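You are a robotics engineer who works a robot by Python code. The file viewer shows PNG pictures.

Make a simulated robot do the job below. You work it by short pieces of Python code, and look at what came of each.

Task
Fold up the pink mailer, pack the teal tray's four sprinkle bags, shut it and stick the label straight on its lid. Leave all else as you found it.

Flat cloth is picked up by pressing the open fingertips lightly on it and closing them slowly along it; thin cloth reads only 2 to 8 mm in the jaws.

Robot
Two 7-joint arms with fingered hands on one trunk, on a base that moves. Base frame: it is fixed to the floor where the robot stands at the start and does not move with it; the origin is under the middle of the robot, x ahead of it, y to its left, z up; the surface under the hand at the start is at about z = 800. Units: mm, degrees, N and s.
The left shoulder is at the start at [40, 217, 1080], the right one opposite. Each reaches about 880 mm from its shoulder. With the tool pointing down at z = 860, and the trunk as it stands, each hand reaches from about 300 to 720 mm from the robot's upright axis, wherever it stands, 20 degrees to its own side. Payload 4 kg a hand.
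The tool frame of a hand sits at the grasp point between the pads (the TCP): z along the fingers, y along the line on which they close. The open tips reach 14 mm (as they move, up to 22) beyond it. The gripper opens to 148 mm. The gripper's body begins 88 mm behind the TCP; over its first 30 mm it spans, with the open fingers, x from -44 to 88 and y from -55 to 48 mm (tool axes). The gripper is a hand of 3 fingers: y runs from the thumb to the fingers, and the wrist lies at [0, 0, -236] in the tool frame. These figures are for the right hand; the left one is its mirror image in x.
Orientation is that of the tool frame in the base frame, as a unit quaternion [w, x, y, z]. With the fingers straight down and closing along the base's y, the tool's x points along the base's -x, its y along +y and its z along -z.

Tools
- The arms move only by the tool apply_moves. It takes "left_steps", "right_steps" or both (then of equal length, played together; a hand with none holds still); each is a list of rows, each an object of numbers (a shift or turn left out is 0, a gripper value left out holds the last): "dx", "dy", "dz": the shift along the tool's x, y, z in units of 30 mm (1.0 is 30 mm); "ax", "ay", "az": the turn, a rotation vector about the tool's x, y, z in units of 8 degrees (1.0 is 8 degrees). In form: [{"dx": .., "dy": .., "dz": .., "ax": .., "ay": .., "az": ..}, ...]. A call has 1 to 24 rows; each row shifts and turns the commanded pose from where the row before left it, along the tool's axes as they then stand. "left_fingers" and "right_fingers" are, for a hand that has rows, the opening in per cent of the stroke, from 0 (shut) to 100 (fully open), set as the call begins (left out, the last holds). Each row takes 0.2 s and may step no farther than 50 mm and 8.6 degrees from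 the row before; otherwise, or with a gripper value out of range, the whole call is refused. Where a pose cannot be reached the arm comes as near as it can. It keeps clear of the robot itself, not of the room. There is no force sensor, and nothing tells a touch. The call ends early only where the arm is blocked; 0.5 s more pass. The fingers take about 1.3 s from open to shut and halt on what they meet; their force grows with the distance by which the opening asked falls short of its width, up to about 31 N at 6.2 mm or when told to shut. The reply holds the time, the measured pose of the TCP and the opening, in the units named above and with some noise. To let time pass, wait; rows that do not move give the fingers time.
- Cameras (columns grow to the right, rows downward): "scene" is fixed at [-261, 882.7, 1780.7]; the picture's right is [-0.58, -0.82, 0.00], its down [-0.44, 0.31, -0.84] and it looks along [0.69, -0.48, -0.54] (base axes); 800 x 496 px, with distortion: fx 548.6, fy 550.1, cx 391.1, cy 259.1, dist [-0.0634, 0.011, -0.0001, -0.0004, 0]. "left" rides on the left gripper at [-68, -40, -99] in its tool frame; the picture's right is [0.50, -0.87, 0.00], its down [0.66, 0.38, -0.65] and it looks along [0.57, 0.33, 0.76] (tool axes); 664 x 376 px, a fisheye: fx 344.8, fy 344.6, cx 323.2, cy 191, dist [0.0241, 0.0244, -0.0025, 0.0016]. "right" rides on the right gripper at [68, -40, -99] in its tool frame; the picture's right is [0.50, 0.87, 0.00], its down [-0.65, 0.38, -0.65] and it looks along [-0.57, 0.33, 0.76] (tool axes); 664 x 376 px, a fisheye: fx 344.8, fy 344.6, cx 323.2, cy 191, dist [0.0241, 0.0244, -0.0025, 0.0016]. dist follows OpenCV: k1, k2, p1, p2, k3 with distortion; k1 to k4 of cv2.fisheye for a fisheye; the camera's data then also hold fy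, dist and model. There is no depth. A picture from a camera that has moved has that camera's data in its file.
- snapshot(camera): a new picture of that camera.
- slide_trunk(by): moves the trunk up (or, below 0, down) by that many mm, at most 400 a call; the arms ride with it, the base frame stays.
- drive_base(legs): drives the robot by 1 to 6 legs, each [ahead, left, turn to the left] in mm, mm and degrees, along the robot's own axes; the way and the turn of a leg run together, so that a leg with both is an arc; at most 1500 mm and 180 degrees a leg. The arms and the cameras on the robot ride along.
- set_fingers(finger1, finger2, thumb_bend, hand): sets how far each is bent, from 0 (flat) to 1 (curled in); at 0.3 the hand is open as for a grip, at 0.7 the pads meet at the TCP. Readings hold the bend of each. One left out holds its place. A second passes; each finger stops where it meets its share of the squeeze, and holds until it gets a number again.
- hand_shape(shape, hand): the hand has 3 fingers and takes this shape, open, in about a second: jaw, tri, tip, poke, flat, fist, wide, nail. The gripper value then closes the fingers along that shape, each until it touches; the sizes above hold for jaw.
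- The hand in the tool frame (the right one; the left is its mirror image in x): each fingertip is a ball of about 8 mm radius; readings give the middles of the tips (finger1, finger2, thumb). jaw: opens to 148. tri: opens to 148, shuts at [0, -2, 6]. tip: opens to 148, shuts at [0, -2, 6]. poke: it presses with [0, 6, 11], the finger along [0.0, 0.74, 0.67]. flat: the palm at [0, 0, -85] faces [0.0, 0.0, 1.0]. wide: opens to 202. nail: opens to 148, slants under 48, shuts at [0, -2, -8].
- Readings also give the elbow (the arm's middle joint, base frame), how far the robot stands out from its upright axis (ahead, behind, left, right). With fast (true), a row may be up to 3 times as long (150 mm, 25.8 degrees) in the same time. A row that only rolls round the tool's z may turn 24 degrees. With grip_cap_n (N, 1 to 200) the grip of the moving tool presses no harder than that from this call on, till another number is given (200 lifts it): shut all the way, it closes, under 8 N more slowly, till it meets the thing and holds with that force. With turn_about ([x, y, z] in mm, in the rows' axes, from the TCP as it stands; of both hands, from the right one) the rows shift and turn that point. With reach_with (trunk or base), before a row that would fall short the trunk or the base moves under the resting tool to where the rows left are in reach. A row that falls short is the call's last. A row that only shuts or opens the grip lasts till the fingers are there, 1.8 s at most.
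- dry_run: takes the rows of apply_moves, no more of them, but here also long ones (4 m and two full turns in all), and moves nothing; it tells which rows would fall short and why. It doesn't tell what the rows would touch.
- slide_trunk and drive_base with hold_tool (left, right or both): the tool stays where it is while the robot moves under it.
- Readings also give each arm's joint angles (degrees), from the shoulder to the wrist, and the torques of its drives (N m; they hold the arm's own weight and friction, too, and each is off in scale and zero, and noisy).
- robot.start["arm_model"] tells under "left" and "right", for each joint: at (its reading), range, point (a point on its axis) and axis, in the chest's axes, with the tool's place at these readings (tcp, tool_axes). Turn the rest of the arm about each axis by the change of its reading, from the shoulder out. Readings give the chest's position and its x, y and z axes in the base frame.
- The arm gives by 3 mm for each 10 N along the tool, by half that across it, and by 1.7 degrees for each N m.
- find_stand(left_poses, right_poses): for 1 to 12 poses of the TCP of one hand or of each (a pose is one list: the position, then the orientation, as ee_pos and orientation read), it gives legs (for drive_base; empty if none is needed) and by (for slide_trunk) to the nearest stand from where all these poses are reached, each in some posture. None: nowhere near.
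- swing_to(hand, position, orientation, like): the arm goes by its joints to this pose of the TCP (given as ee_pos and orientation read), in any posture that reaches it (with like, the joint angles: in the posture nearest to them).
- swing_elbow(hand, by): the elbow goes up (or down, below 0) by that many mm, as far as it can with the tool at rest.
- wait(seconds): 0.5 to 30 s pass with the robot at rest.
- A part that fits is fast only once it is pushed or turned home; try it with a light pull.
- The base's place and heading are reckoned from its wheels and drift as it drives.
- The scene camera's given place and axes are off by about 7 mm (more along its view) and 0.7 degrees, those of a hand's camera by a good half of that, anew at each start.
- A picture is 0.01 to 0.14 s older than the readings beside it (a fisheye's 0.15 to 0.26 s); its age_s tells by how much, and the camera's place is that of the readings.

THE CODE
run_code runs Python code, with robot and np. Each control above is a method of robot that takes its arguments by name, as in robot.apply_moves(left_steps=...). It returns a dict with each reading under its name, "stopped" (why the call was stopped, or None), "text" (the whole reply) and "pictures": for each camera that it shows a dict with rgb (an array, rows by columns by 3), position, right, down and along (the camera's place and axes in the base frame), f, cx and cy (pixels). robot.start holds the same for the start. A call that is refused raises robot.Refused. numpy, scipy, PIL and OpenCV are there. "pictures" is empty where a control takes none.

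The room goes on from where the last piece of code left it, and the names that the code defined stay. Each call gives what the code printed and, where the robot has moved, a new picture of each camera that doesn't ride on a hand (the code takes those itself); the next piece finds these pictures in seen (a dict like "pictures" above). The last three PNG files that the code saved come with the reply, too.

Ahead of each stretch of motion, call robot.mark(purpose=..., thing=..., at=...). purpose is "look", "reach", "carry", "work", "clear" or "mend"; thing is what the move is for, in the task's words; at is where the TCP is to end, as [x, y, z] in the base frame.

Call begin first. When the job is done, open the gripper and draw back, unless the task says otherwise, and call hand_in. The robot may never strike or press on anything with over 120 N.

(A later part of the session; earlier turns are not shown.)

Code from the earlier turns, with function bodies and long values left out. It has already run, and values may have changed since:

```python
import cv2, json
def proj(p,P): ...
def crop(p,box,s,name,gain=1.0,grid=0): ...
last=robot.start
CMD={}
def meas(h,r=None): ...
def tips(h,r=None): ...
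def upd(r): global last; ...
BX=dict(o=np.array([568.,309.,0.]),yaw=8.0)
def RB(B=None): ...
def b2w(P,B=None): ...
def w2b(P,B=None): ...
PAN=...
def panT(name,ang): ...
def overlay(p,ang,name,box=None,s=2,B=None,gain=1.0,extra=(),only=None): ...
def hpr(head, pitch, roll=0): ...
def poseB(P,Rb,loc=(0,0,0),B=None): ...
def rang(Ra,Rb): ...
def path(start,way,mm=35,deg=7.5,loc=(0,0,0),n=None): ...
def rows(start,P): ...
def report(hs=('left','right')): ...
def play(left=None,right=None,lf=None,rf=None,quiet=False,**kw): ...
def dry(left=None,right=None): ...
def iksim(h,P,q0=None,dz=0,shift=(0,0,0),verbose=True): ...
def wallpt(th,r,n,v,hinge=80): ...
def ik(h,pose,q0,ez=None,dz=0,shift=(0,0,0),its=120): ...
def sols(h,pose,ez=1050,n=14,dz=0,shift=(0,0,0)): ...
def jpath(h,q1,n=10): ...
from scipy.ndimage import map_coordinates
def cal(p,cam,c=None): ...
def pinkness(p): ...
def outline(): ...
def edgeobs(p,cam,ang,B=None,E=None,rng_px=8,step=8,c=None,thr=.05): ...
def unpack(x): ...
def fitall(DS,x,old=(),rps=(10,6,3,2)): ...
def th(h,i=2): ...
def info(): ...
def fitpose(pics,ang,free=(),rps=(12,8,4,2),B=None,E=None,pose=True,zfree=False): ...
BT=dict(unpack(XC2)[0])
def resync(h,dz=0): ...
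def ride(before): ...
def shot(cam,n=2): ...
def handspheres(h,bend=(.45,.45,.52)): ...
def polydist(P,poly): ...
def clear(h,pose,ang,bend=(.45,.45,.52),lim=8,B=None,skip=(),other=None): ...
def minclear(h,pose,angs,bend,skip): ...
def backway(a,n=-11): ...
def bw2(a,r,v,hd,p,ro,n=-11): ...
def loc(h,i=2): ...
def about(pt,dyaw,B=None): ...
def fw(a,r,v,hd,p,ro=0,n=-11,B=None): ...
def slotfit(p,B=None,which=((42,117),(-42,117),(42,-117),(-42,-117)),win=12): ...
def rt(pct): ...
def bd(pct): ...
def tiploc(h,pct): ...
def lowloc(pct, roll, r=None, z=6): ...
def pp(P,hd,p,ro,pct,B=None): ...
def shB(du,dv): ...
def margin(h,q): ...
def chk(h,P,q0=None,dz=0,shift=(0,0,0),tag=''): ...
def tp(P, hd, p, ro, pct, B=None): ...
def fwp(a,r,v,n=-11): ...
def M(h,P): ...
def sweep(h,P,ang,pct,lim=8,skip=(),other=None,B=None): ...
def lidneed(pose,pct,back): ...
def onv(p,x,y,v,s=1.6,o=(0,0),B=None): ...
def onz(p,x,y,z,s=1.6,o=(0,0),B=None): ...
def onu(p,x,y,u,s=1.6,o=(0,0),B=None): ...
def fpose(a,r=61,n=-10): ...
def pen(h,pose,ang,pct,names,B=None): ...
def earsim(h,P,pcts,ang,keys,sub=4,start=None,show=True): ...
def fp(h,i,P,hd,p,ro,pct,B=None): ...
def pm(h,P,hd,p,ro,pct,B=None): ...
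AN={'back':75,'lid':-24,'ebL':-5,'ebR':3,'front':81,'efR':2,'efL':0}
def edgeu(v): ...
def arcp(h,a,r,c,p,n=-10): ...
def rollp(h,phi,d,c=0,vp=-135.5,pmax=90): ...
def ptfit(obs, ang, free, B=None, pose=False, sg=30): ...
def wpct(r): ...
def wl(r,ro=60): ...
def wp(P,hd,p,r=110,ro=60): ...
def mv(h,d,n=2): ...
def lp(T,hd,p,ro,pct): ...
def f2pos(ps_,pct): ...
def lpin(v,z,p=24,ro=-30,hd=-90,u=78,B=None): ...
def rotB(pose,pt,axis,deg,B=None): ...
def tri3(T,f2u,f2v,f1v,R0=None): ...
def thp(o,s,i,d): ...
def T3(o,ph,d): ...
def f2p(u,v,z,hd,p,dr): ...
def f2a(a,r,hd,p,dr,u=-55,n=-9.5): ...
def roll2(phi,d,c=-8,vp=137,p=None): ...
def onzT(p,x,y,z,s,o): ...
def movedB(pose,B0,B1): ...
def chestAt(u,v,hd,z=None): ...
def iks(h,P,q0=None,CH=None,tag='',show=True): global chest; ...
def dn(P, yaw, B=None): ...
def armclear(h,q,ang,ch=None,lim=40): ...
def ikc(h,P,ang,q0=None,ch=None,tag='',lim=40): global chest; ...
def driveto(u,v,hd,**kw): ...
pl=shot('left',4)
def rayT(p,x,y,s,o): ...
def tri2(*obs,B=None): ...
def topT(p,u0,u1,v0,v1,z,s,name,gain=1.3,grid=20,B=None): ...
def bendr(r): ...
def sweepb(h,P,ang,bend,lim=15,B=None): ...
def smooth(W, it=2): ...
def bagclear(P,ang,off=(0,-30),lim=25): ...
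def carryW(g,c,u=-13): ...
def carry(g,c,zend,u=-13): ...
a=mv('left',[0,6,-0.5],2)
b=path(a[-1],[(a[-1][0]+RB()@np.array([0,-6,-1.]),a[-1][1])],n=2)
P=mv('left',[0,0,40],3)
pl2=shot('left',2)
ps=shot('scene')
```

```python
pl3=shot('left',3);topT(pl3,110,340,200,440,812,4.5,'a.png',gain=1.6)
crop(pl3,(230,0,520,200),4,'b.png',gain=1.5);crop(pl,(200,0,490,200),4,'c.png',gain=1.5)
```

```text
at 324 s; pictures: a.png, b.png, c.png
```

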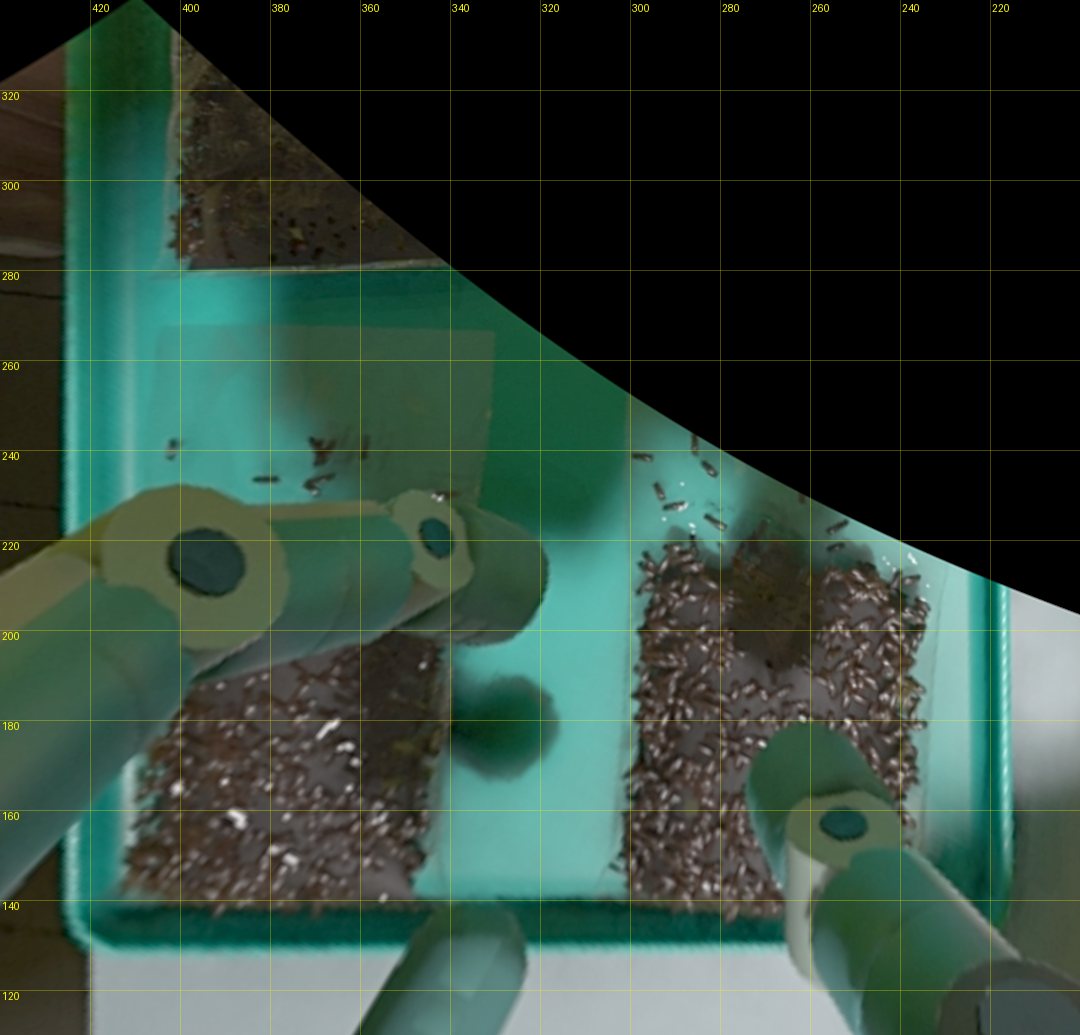

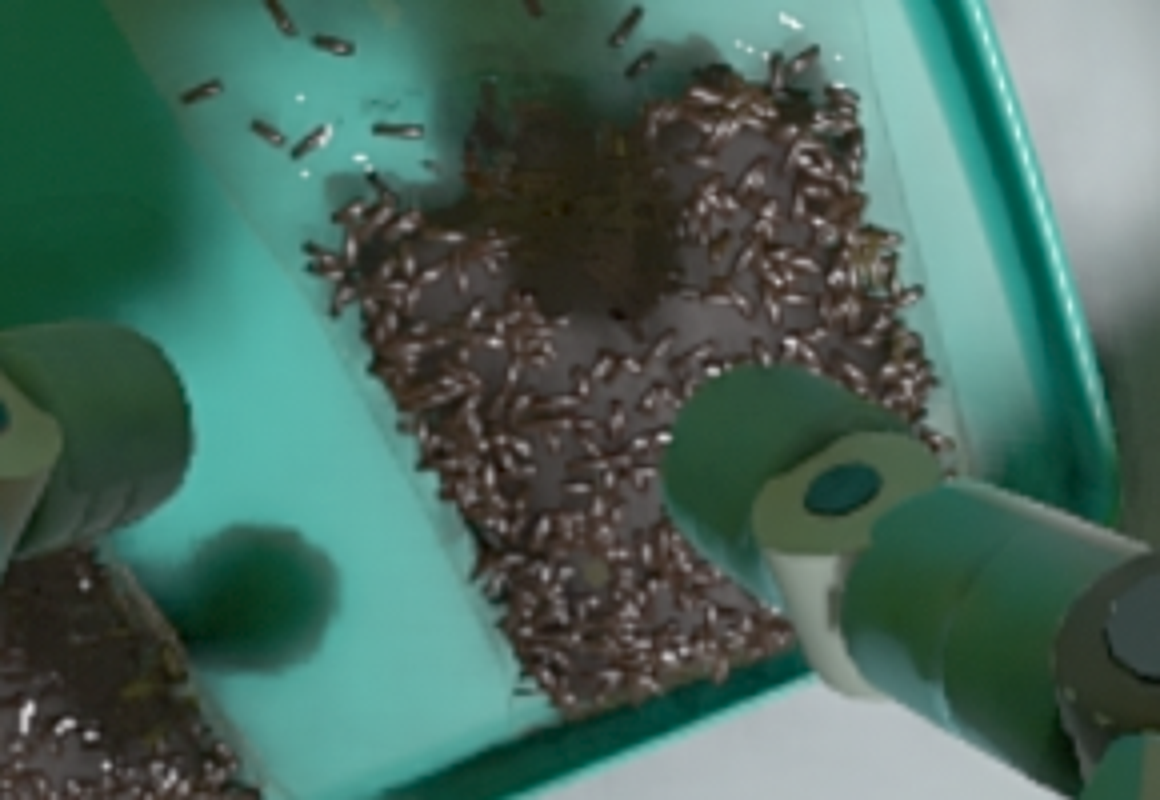

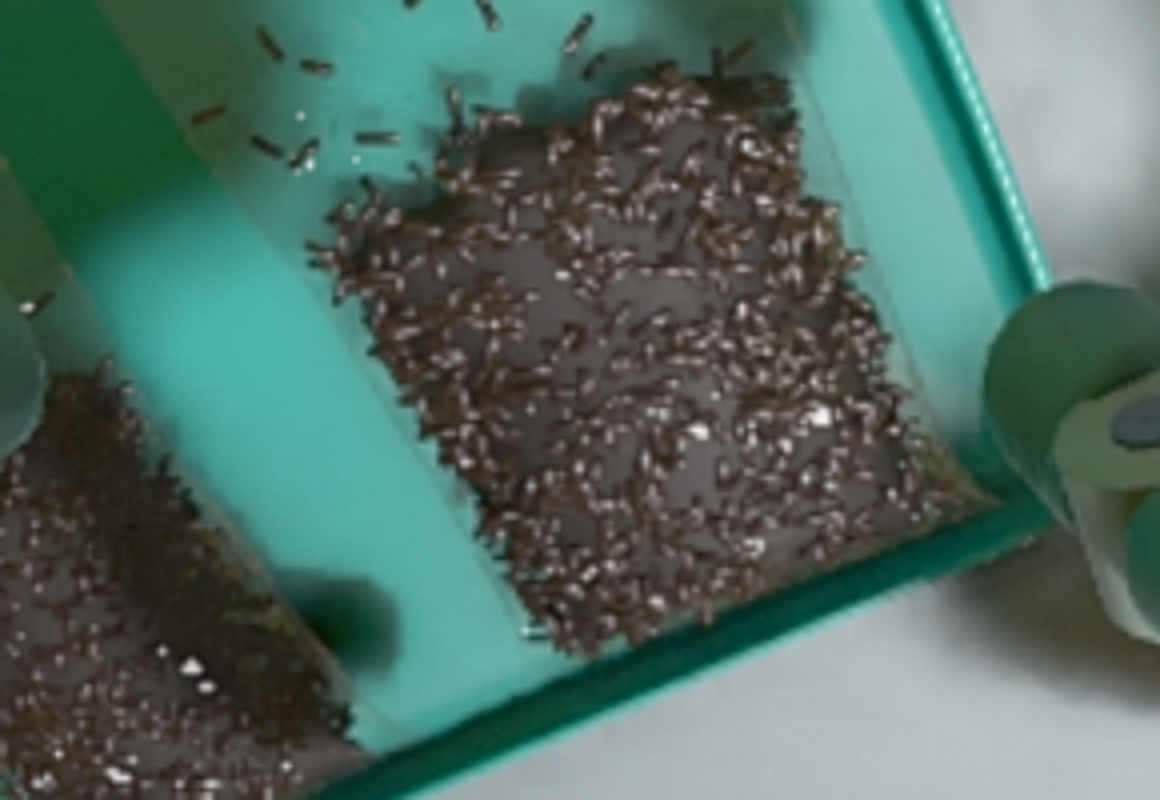

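```python
robot.mark(purpose='mend',thing='first sprinkle bag, second try',at=[float(x) for x in dn([186,306,818],-90,BT)[0]])
upd(robot.set_fingers(finger1=0.535,finger2=0.535,thumb_bend=0.35,hand='left'));print(last['left_fingertips'])
def thv(u,v,z,ty): return dn([u,v-ty,z+5.5],-90,BT)
ty=last['left_fingertips'][2][1]
P=path(CMD['left'],[thv(185,223,829,ty)],n=2);play(left=P);ty=last['left_fingertips'][2][1];print(w2b(tips('left'),BT).round(1),last['left_fingertips'])
shot('left',1);pl4=shot('left',3)
# shape of the bag from two views
def match(p,q,box,n=300):
    g1=cv2.cvtColor(p['rgb'].astype(np.uint8),cv2.COLOR_RGB2GRAY);g2=cv2.cvtColor(q['rgb'].astype(np.uint8),cv2.COLOR_RGB2GRAY);out=[]
    for u in np.arange(box[0],box[1],8):
        row=[]
        for v in np.arange(box[2],box[3],7):
            best=(-1,0);U,V=np.meshgrid(np.arange(-6,6.1,.4),np.arange(-4,4.1,.4))
            for z in np.arange(800,835,.5):
                W=b2w(np.c_[u+U.ravel(),v+V.ravel(),np.full(U.size,z)],BT);a=proj(p,W);b=proj(q,W)
                A=map_coordinates(g1.astype(float),[a[:,1],a[:,0]],order=1);Bq=map_coordinates(g2.astype(float),[b[:,1],b[:,0]],order=1)
                c=np.corrcoef(A,Bq)[0,1]
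                if c>best[0]:best=(c,z)
            row.append('%5.1f'%(best[1]-800) if best[0]>.6 else '    .')
        print(u,' '.join(row))
match(pl3,pl4,(148,232,236,302))
crop(pl4,(0,0,664,376),1.9,'b.png',gain=1.6)
```

```text
[[-33.9, 19.5, 5.1], [33.5, 20.3, 6.2], [-0.5, -70.3, 7.0]]
left tcp_b [246.1 244.7 837.1] err [-1.1  0.4  2.6] rot 0.3 q [62.8, 63.2, -72.0, 90.8, -133.2, 100.6, -52.7] open 87.9
[[218.3 312.1 830.5]
 [150.3 313.8 831. ]
 [184.2 216.8 830.7]] [[-34.5, 18.3, 6.5], [33.5, 20.3, 6.2], [0.0, -76.9, 6.4]]
148     .     .     .  34.5     .  34.5  34.5  34.5  34.5     .
156  12.0     .     .     .     .     .     .     .     .  17.0
164  23.0     .     .     .     .     .     .     .     .  18.0
172  32.5     .     .     .     .     .     .     .     .  19.0
180  34.5     .     .     .     .     .     .     .     .  16.0
188  22.0     .     .     .     .     .     .     .     .  24.0
196  20.5     .     .     .     .     .     .     .  34.5   3.5
204     .     .     .     .     .     .     .     .  32.5   5.5
212     .   0.5     .     .     .     .     .   0.0     .   0.0
220     .     .     .     .   7.5   3.0  17.5     .  11.0  34.5
numpy/lib/_function_base_impl.py:3065: RuntimeWarning: invalid value encountered in divide
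  c /= stddev[:, None]
numpy/lib/_function_base_impl.py:3066: RuntimeWarning: invalid value encountered in divide
  c /= stddev[None, :]
228     .     .     .     .   0.0  28.5     .  34.5     .     .
at 326 s; pictures: scene, b.png
```

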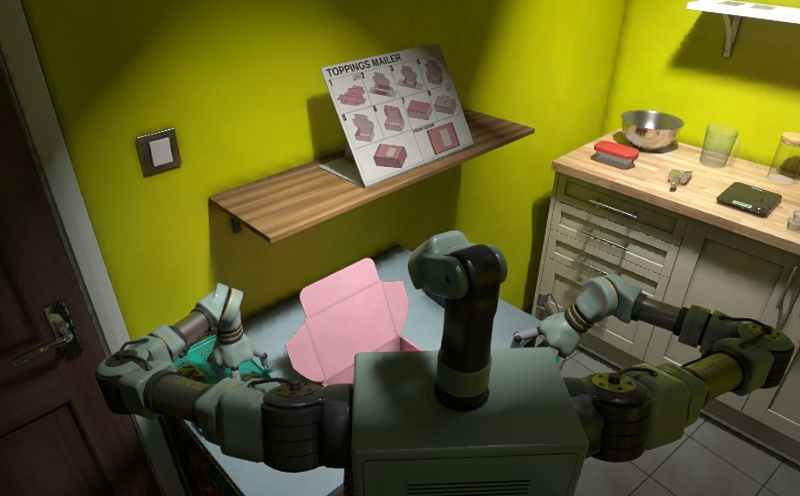

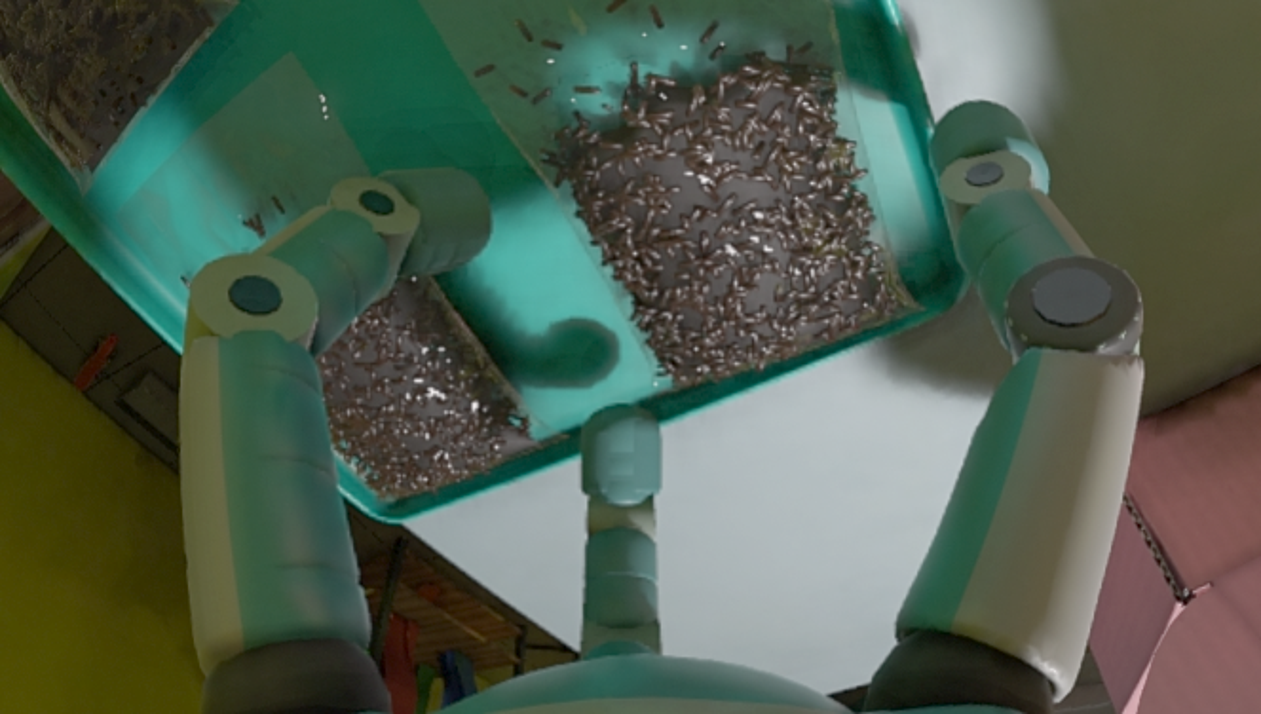

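```python
def viaTip(h,i,W,B=None):
    # poses that take the measured tip i through the given points, orientation kept
    t0=tips(h)[i];return [(CMD[h][0]+b2w(w,B or BT)-t0,CMD[h][1]) for w in W]
P=viaTip('left',2,[(185,222,824),(185,226,819),(185,231,812.5),(185,234,811),(185,237,810.5),(185,237,810.5),(185,234,810),(185,231.5,809.5),(185,231.5,809.5)])
play(left=P);print(w2b(tips('left'),BT).round(1),last['left_fingertips'])
shot('left',2);pl2=shot('left',2);crop(pl2,(0,0,664,376),1.9,'b.png',gain=1.6);topT(pl2,110,340,200,440,812,4.5,'a.png',gain=1.6)
```

```text
left tcp_b [246.1 259.9 819.2] err [-1.9  0.8  5.9] rot 0.4 q [60.0, 64.2, -71.7, 90.0, -132.3, 97.4, -52.9] open 89.0
[[218.1 329.6 813.2]
 [149.7 332.1 813.4]
 [184.5 230.9 814.3]] [[-34.3, 20.5, 5.9], [34.0, 23.4, 6.0], [-0.1, -78.0, 4.7]]
at 328 s; pictures: scene, b.png, a.png
```

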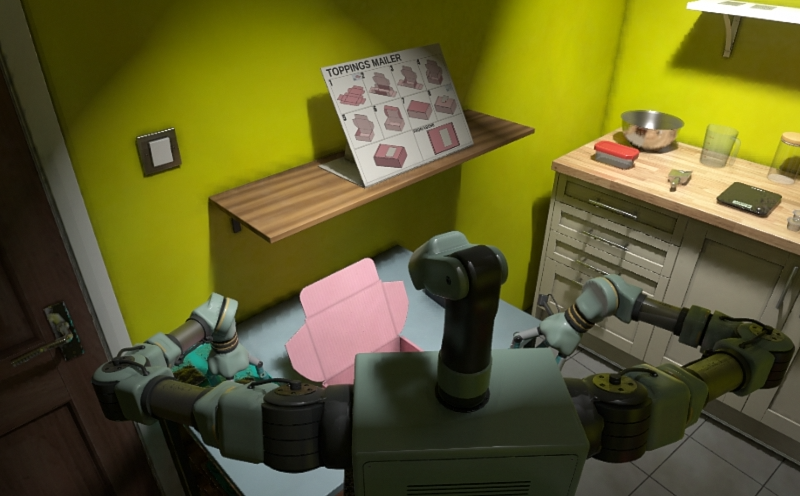

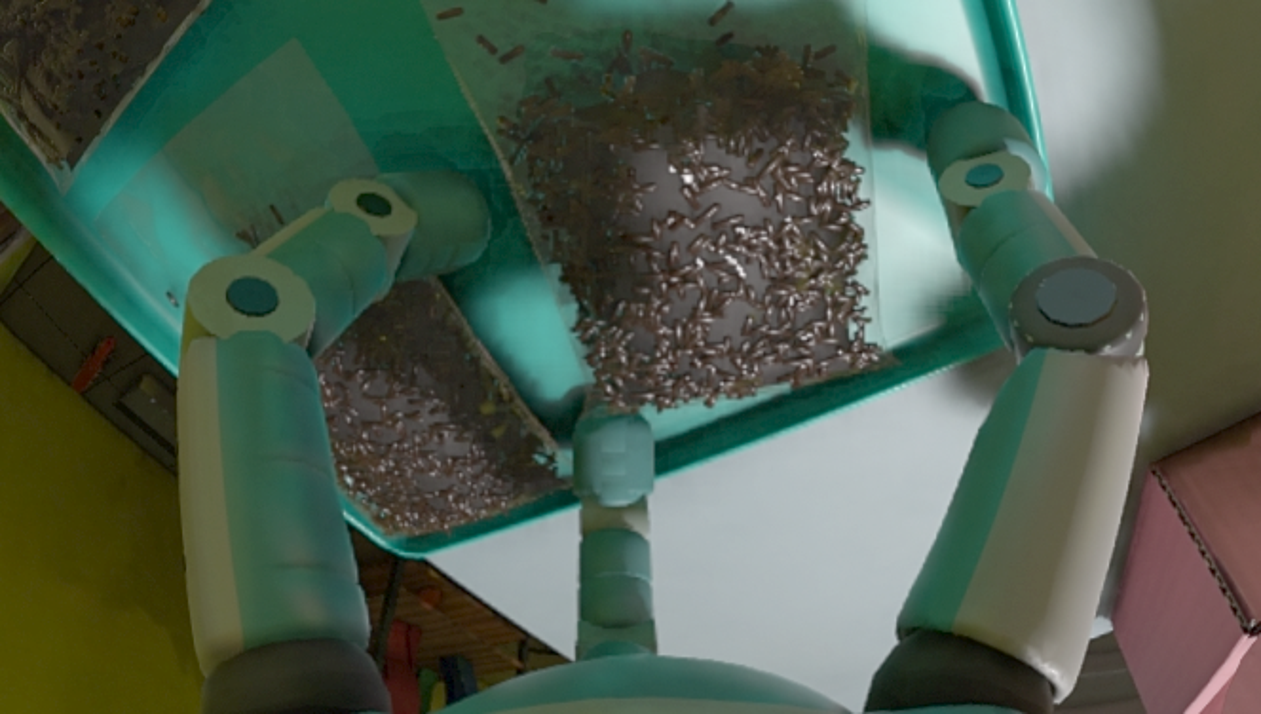

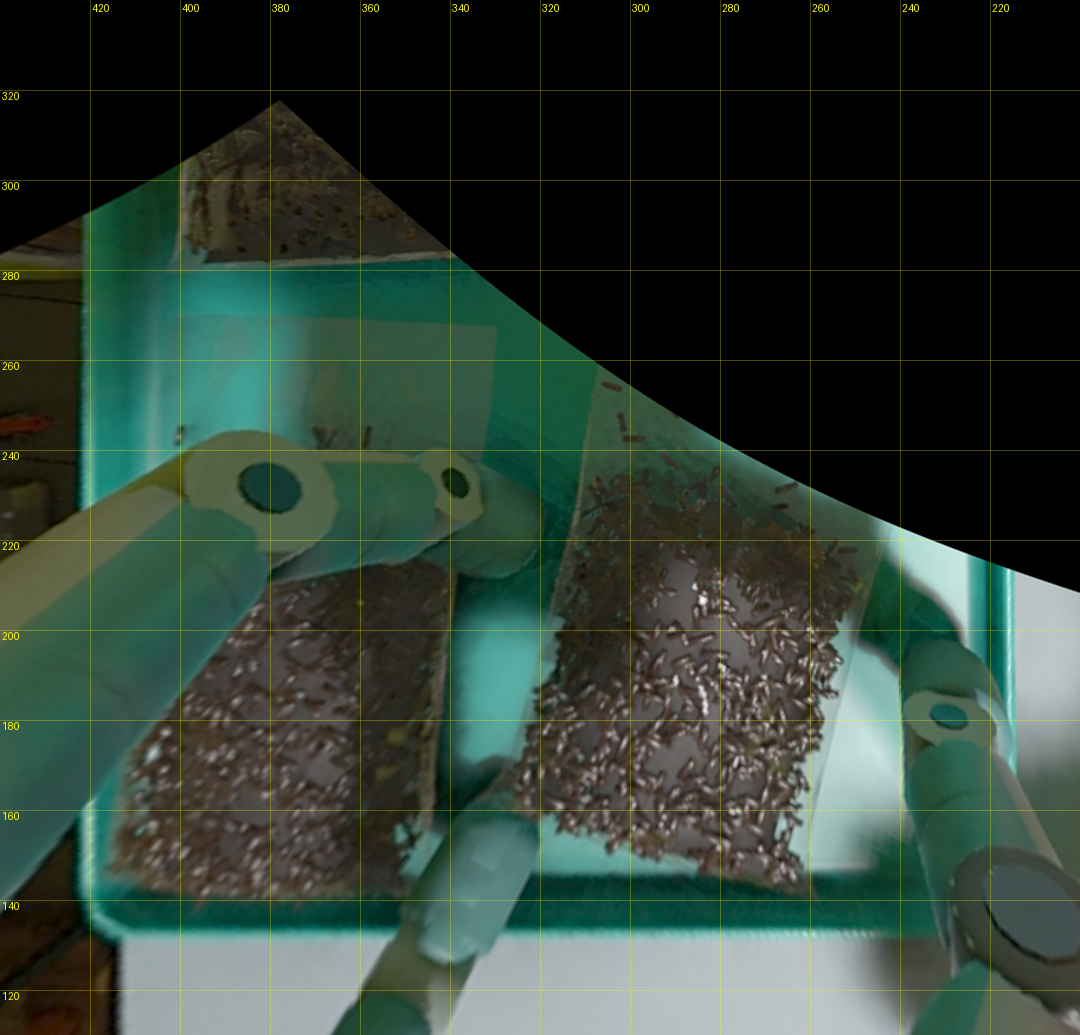

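```python
e=meas('left')[0]-CMD['left'][0]
g=dn([198,308.5,817.8],-103,BT);g=(g[0]-np.array([e[0]*.5,e[1]*.5,0]),g[1])
a=(CMD['left'][0]+[0,0,4.5],CMD['left'][1]);b=(g[0]+[0,0,0],g[1]);c=(g[0]+[0,0,-1.5],g[1])
play(left=[a]+path(a,[b],n=3)+[c]);print(w2b(tips('left'),BT).round(1))
shot('left',1);pl2=shot('left',2);topT(pl2,110,340,200,440,812,4.5,'a.png',gain=1.6)
upd(robot.set_fingers(finger1=0.68,finger2=0.68,thumb_bend=0.6,hand='left'));print(last['left_fingertips'],last['left_opening'])
upd(robot.wait(seconds=1));print(last['left_fingertips'],last['left_opening']);print(w2b(tips('left'),BT).round(1))
pl2=shot('left',1);crop(pl2,(0,0,664,376),1.9,'b.png',gain=1.6);topT(pl2,110,340,200,440,812,4.5,'c.png',gain=1.6)
```

```text
left tcp_b [259.3 260.6 820.1] err [-1.8  1.5  3.8] rot 0.5 q [62.2, 63.6, -73.7, 86.6, -130.6, 96.3, -67.9] open 89.1
[[235.1 322.  814. ]
 [167.  338.8 813.4]
 [180.1 233.4 815.6]]
[[-34.0, 23.9, 8.3], [37.1, 20.0, 4.8], [0.4, -54.4, 9.4]] 71.5
[[-35.6, 24.5, 7.8], [37.1, 20.0, 4.8], [-0.2, -53.2, 8.6]] 71.1
[[239.5 324.5 813.2]
 [167.6 336.2 815.8]
 [187.8 256.6 812.2]]
at 332 s; pictures: scene, a.png, b.png, c.png
```

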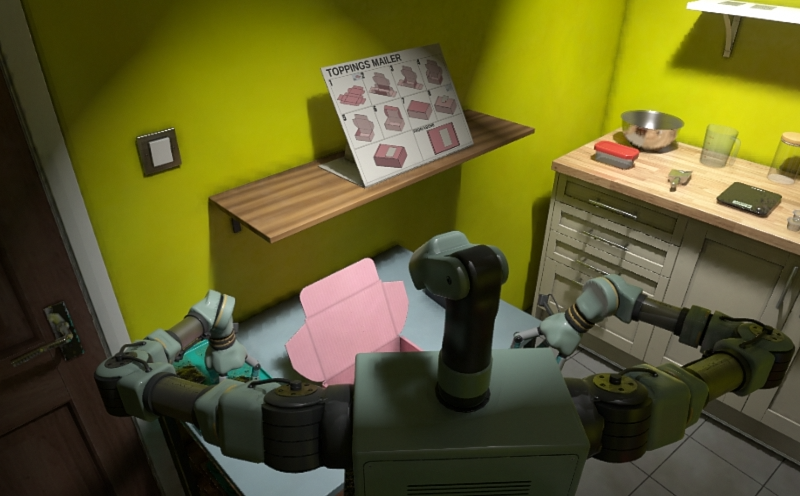

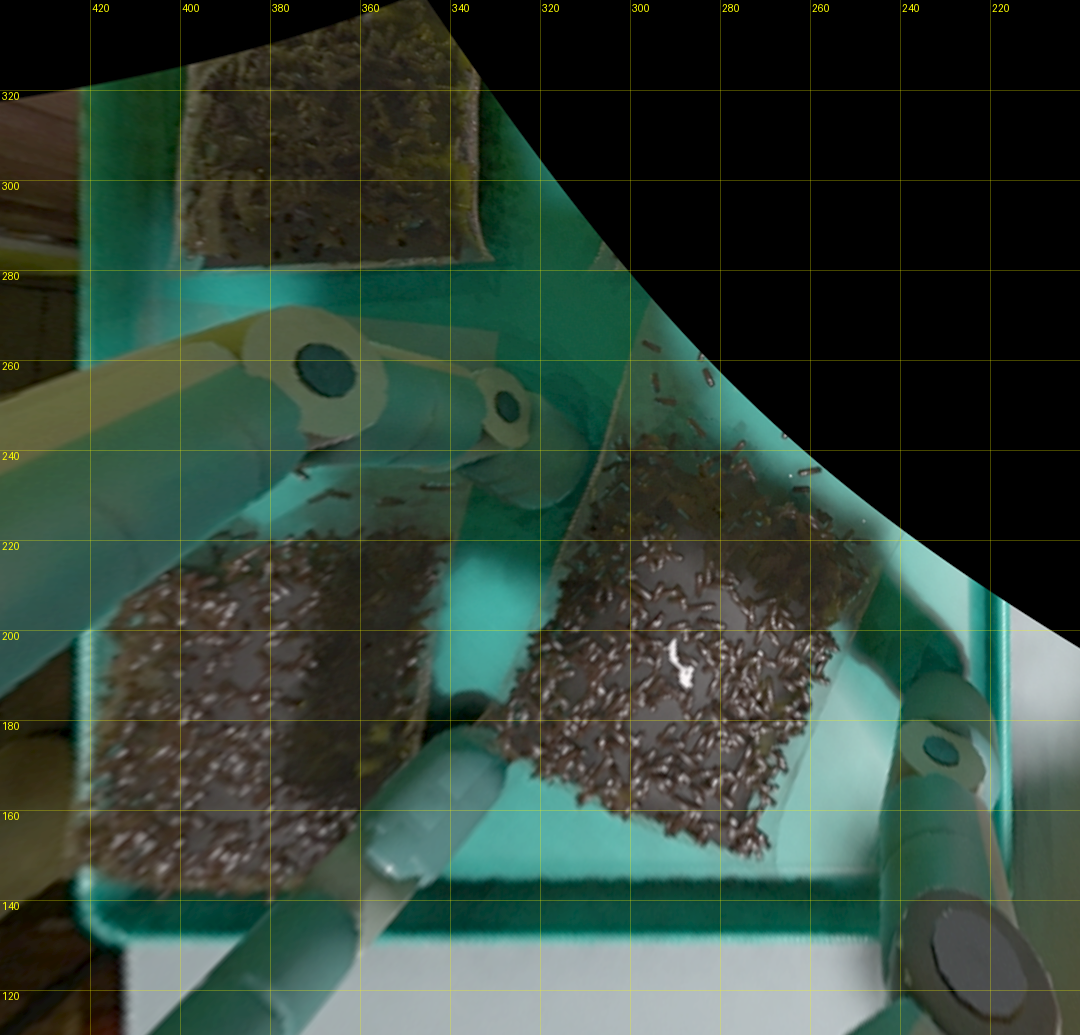

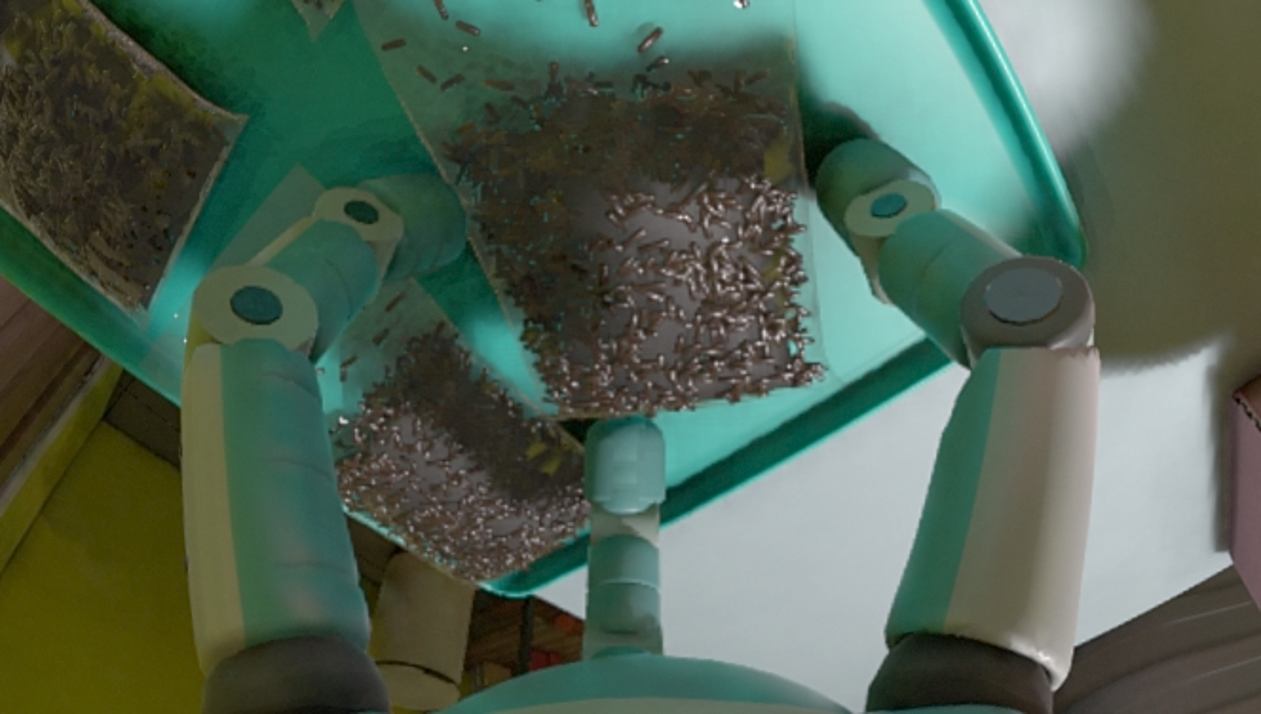

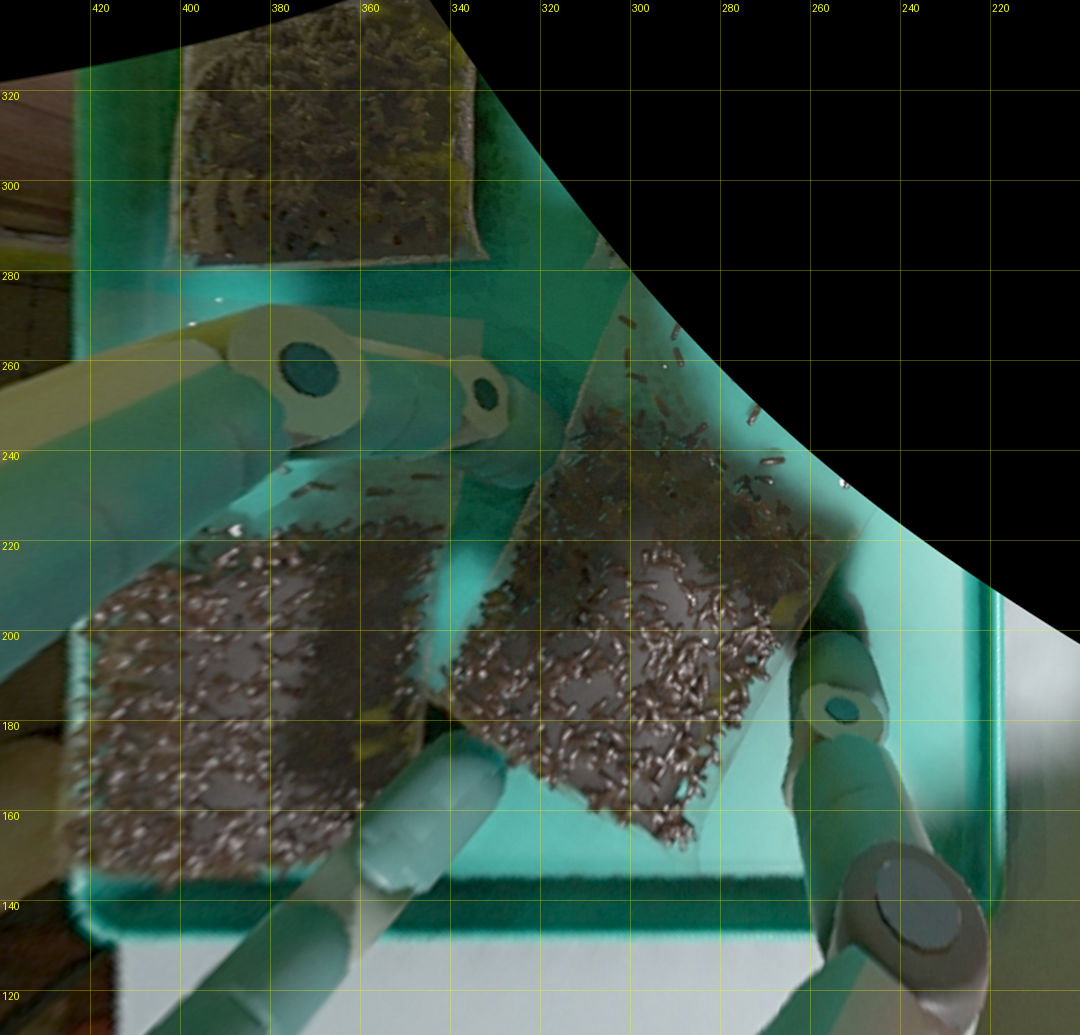

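```python
robot.mark(purpose='carry',thing='first sprinkle bag',at=[float(x) for x in dn([-13,-24,820],-90)[0]])
P=mv('left',[0,0,30],4);play(left=P);print(last['left_fingertips'],last['left_opening'])
shot('left',2);pl2=shot('left',1);crop(pl2,(0,0,664,376),1.9,'b.png',gain=1.6)
ps=shot('scene');crop(ps,(140,290,320,445),6,'a.png',gain=1.5)
```

```text
left tcp_b [258.7 259.6 847.3] err [-2.4  0.4  1. ] rot 0.3 q [65.4, 64.8, -74.0, 89.0, -131.0, 100.2, -68.6] open 70.9
[[-37.0, 26.3, 9.2], [37.1, 20.0, 4.8], [-0.5, -51.0, 8.7]] 70.9
at 334 s; pictures: scene, b.png, a.png
```

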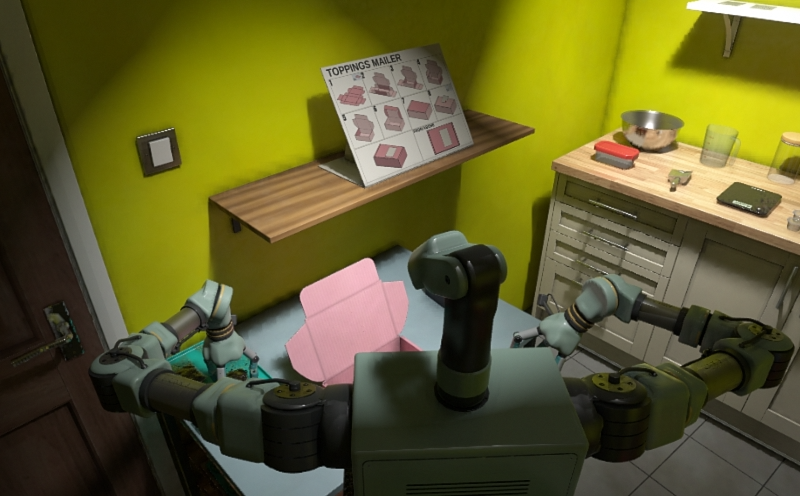

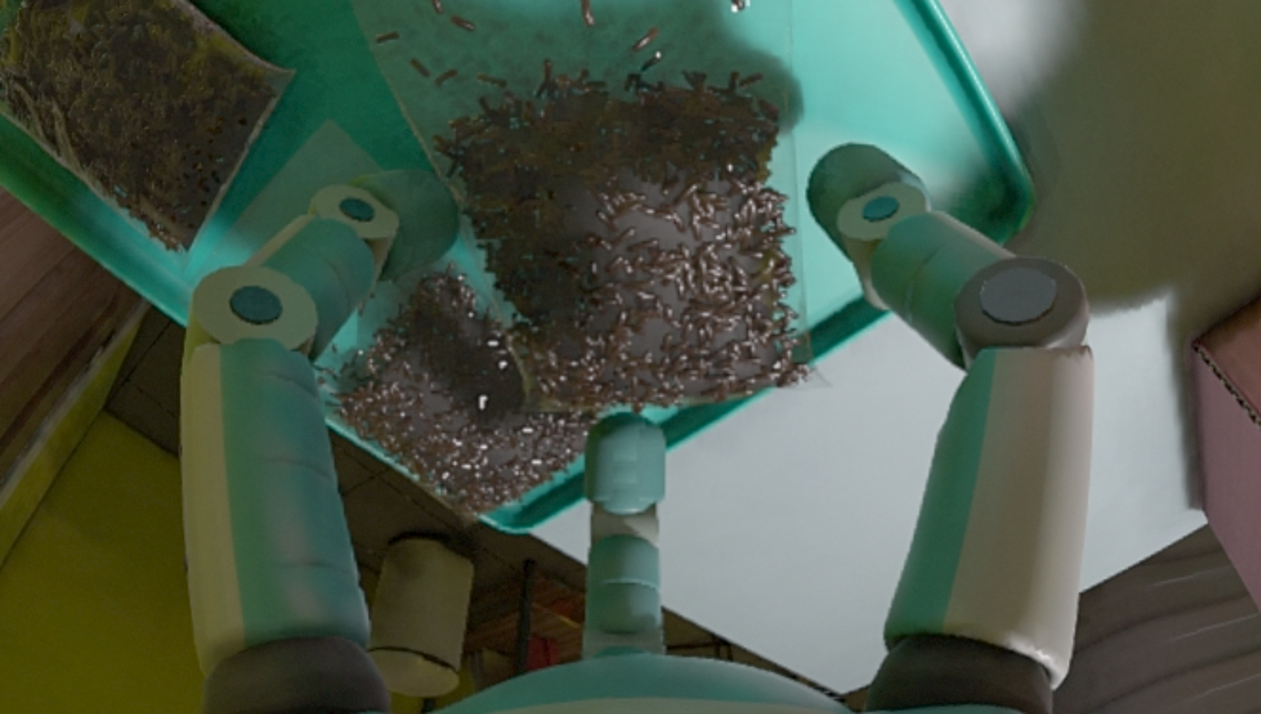

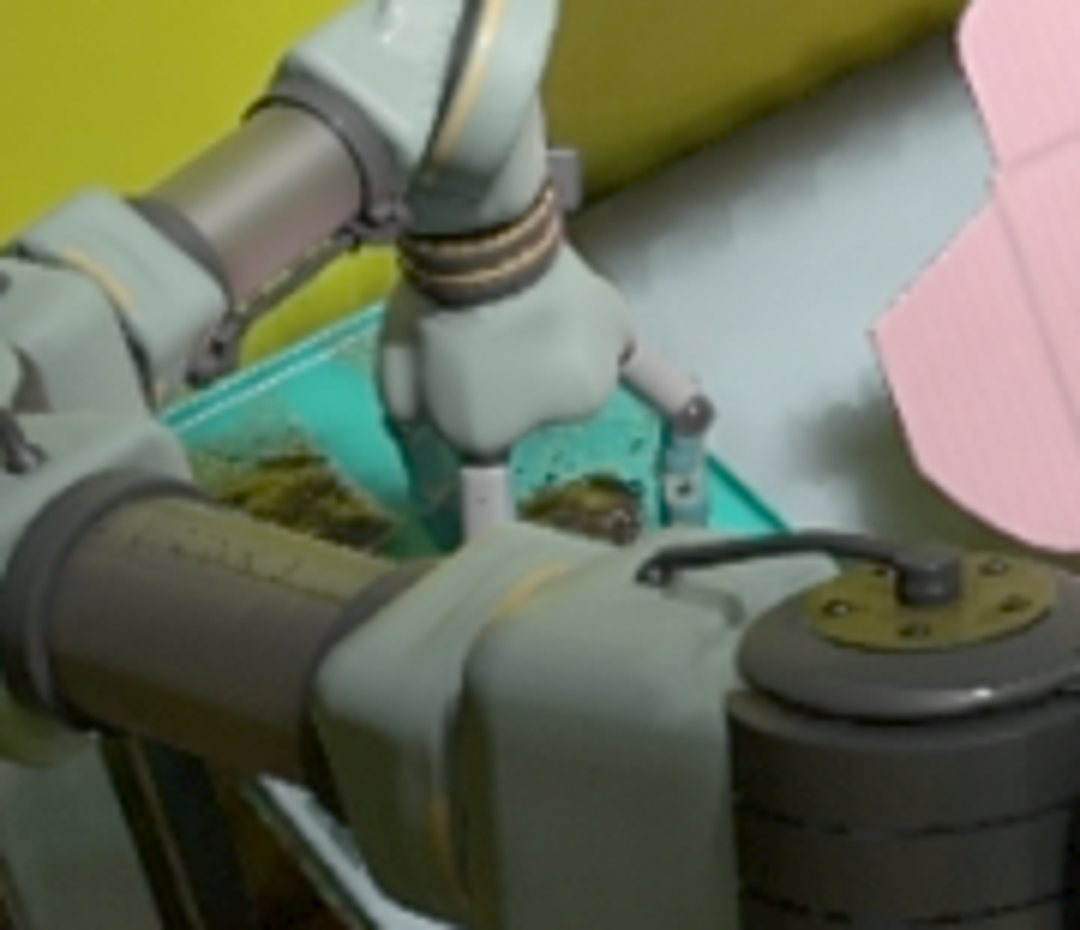

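```python
def inTool(p,x,y,s=1.9,zt=6,h='left'):
    c,d=rayT(p,x,y,s,(0,0));t,R=meas(h);c=R.T@(c-t);d=R.T@d;return c+d*(zt-c[2])/d[2]
pl2=shot('left',1);crop(pl2,(0,0,664,376),1.9,'b.png',gain=1.6)
nr,nl,fl,fr=[inTool(pl2,*a) for a in ((833,388),(517,412),(350,0),(790,0))]
print(nr.round(),nl.round(),fl.round(),fr.round())
def bagframe(nr,nl,fl,fr):
    ax=(fl-nl)/np.linalg.norm(fl-nl)+(fr-nr)/np.linalg.norm(fr-nr);ax[2]=0;ax/=np.linalg.norm(ax)
    c=(nr+nl)/2+ax*65;print('centre',c.round(1),'axis deg from -x',np.degrees(np.arctan2(ax[1],-ax[0])).round(1),'width',np.linalg.norm(nr-nl).round())
    return c,ax
BG=bagframe(nr,nl,fl,fr)
def place(c,z,rot=0,u=2,BG_=None):
    cc,ax=BG_ or BG;a=np.degrees(np.arctan2(ax[1],-ax[0]))
    return poseB([u,c,z],hpr(-90-a+rot,90,180),cc)
def bagclear(P,ang,BG_=None,lim=25):
    cc,ax=BG_ or BG;n=np.array([-ax[1],ax[0],0]);out={}
    g=np.array([[a,b] for a in (-65,-40,-15,10,38,65) for b in (-37,0,37)],float);L=cc+g[:,:1]*ax+g[:,1:]*n;rr=np.where(np.abs(g[:,1])<1,10,3)*(g[:,0]<25)*(g[:,0]>-55)+1
    for i,p in enumerate(P):
        W=w2b(p[0]+L@p[1].T)-[0,0,BX['z']]
        for k in ('lid','wL','sL','iL','iR','front','back'):
            R,t=panT(k,ang);Lc=(W-t)@R;d=(np.hypot(polydist(Lc[:,:2],PAN[k][3]),Lc[:,2])-rr).min()
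            if d<lim and (k not in out or d<out[k][0]):out[k]=(round(d),i)
    return out
tp_=place(-54,812);print(w2b(tp_[0]).round(),w2b(tp_[0]+np.array(last['left_fingertips'])@tp_[1].T).round())
print(sweepb('left',[tp_],AN,(.51,.52,.46),12))
```

```text
[ 43. -32.   6.] [12. 37.  6.] [-82.   8.   6.] [-44. -55.   6.]
centre [-35.2 -15.4   6. ] axis deg from -x -16.1 width 76.0
[-36. -49. 818.] [[ -8. -13. 809.]
 [-77. -40. 813.]
 [-21. -98. 809.]]
{'f12~floor': (7, 0), 'f1T~floor': (2, 0), 'f22~floor': (7, 0), 'f2T~floor': (2, 0), 'th2~floor': (7, 0), 'thT~floor': (2, 0), 'f20~front': (-7, 0), 'f21~front': (-4, 0), 'f22~front': (-10, 0), 'f2T~front': (-5, 0), 'th0~efR': (11, 0), 'th1~efR': (0, 0), 'th2~efR': (4, 0), 'thT~efR': (12, 0), 'th1~oR': (4, 0), 'th2~oR': (9, 0), 'th0~sR': (6, 0), 'th1~sR': (1, 0), 'th0~iR': (6, 0), 'th1~iR': (-3, 0), 'th2~iR': (1, 0), 'thT~iR': (9, 0), 'f12~table': (10, 0), 'f1T~table': (5, 0), 'f22~table': (10, 0), 'f2T~table': (5, 0), 'th2~table': (10, 0), 'thT~table': (5, 0)}
at 334 s; pictures: b.png
```

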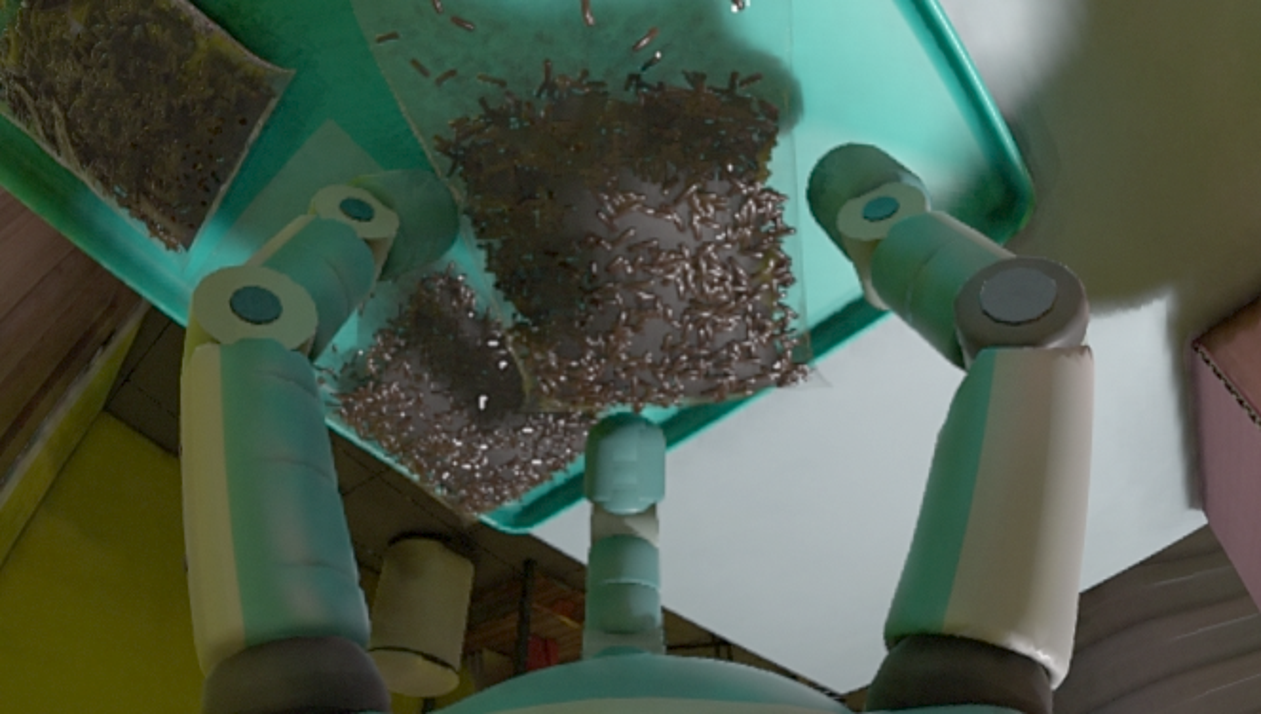

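```python
def placeV(u,vnear,z,BG_=None):
    cc,ax=BG_ or BG;a=np.degrees(np.arctan2(ax[1],-ax[0]))
    return poseB([u,vnear-65,z],hpr(-180-a,90,180),cc)
def carryV(g,tgt):
    gp=w2b(g[0],BT);t=w2b(tgt[0]);y0=np.degrees(np.arctan2(*(RB(BT).T@-g[1][:,1])[[1,0]]));y1=np.degrees(np.arctan2(*(RB().T@-tgt[1][:,1])[[1,0]]));y1=y1-360 if y1>0 else y1
    W=[g,dn([gp[0]-8,gp[1]+5,885],y0,BT),dn([110,max(345,gp[1]),905],y0*.7+y1*.3,BT),dn([-5,345,910],y0*.15+y1*.85,BT),dn([-55,230,915],y1,BT),dn([t[0],min(t[1]+55,110),915],y1),dn([t[0],t[1],910],y1),dn([t[0],t[1],880],y1)]
    return smooth(W)
tg=placeV(-10,24,813);W=carryV(CMD['left'],tg);P=path(W[0],W[1:],mm=28,deg=7)
ikc('left',P,AN);print(bagclear(P,AN),sweepb('left',P,AN,(.51,.52,.46),20))
print(w2b(tg[0]).round(),bagclear([tg],AN),sweepb('left',[tg],AN,(.5,.51,.41),12))
r=robot.dry_run(left_steps=rows(CMD['left'],P[:24]));print(r['text'][:600])
```

```text
left 21 worst 0.0 marg 5 q4 91..139 [  92.   25. -106.  106. -119.   89.  -67.] elb [ 115.  238. 1192.] {}
{'wL': (8, 9), 'sL': (24, 13), 'iL': (24, 13), 'iR': (10, 20)} {'cam~wL': (20, 6), 'th2~front': (15, 20), 'thT~front': (18, 20)}
[ -5.  -3. 819.] {'iR': (10, 0)} {'f12~floor': (8, 0), 'f1T~floor': (3, 0), 'f22~floor': (8, 0), 'f2T~floor': (3, 0), 'th2~floor': (8, 0), 'thT~floor': (3, 0), 'th1~front': (3, 0), 'th2~front': (4, 0), 'thT~front': (7, 0), 'f12~table': (11, 0), 'f1T~table': (6, 0), 'f22~table': (11, 0), 'f2T~table': (6, 0), 'th2~table': (11, 0), 'thT~table': (6, 0)}
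every row is in reach
left fingertips at the last pose, as now bent (base frame): [[532.0, 328.0, 873.0], [495.0, 393.0, 877.0], [445.0, 329.0, 873.0]]
at 334 s; pictures: scene
```

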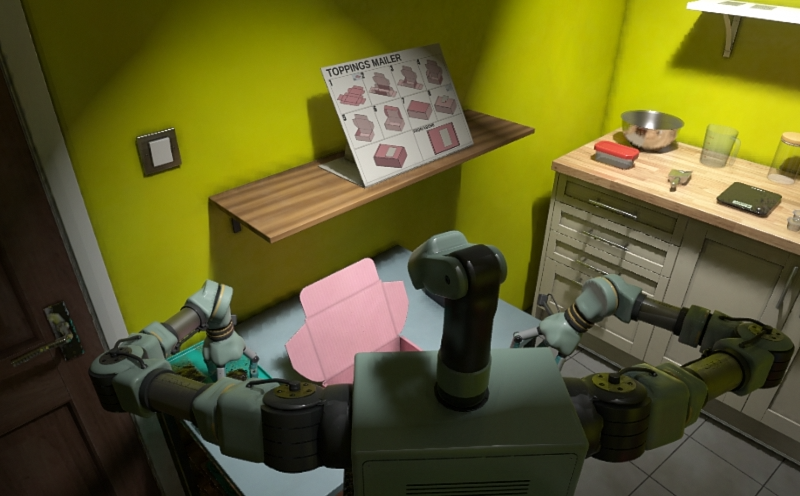

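```python
def carryV(g,tgt,zend=895):
    gp=w2b(g[0],BT);t=w2b(tgt[0]);y0=np.degrees(np.arctan2(*(RB(BT).T@-g[1][:,1])[[1,0]]));y1=np.degrees(np.arctan2(*(RB().T@-tgt[1][:,1])[[1,0]]));y1=y1-360 if y1>0 else y1
    W=[g,dn([gp[0]-8,gp[1]+5,885],y0,BT),dn([110,max(355,gp[1]),905],y0*.7+y1*.3,BT),dn([-12,358,908],y0*.12+y1*.88,BT),dn([-57,230,915],y1,BT),dn([t[0],min(t[1]+55,110),915],y1),dn([t[0],t[1],912],y1),dn([t[0],t[1],zend],y1)]
    return smooth(W)
W=carryV(CMD['left'],tg);P=path(W[0],W[1:],mm=26,deg=7);ikc('left',P,AN);print(bagclear(P,AN))
robot.mark(purpose='carry',thing='first sprinkle bag',at=[float(x) for x in tg[0]])
play(left=P);print(last['left_fingertips'],last['left_opening'],w2b(np.array(last['left_elbow'])).round(),armclear('left',last['left_joint angles'],AN,lim=90))
shot('left',2);pl2=shot('left',1);overlay(pl2,AN,'b.png',None,1.9,gain=1.4)
```

```text
left 22 worst 0.0 marg 4 q4 90..140 [  93.   25. -106.  106. -118.   90.  -67.] elb [ 116.  239. 1201.] {}
{'wL': (20, 10), 'sL': (24, 14), 'iL': (24, 14), 'iR': (18, 21)}
left tcp_b [ -6.8  -2.7 895.3] err [-1.8  0.2  0.3] rot 0.4 q [76.5, 26.0, -82.4, 107.6, -140.4, 116.9, -80.8] open 51.7
[[-31.9, 16.6, 8.8], [37.1, 20.0, 4.8], [0.1, -41.0, 8.5]] 51.7 [ 114.  255. 1116.] {'lid': (88, 4), 'tuck': (72, 4), 'wL': (71, 3)}
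at 340 s; pictures: scene, b.png
```

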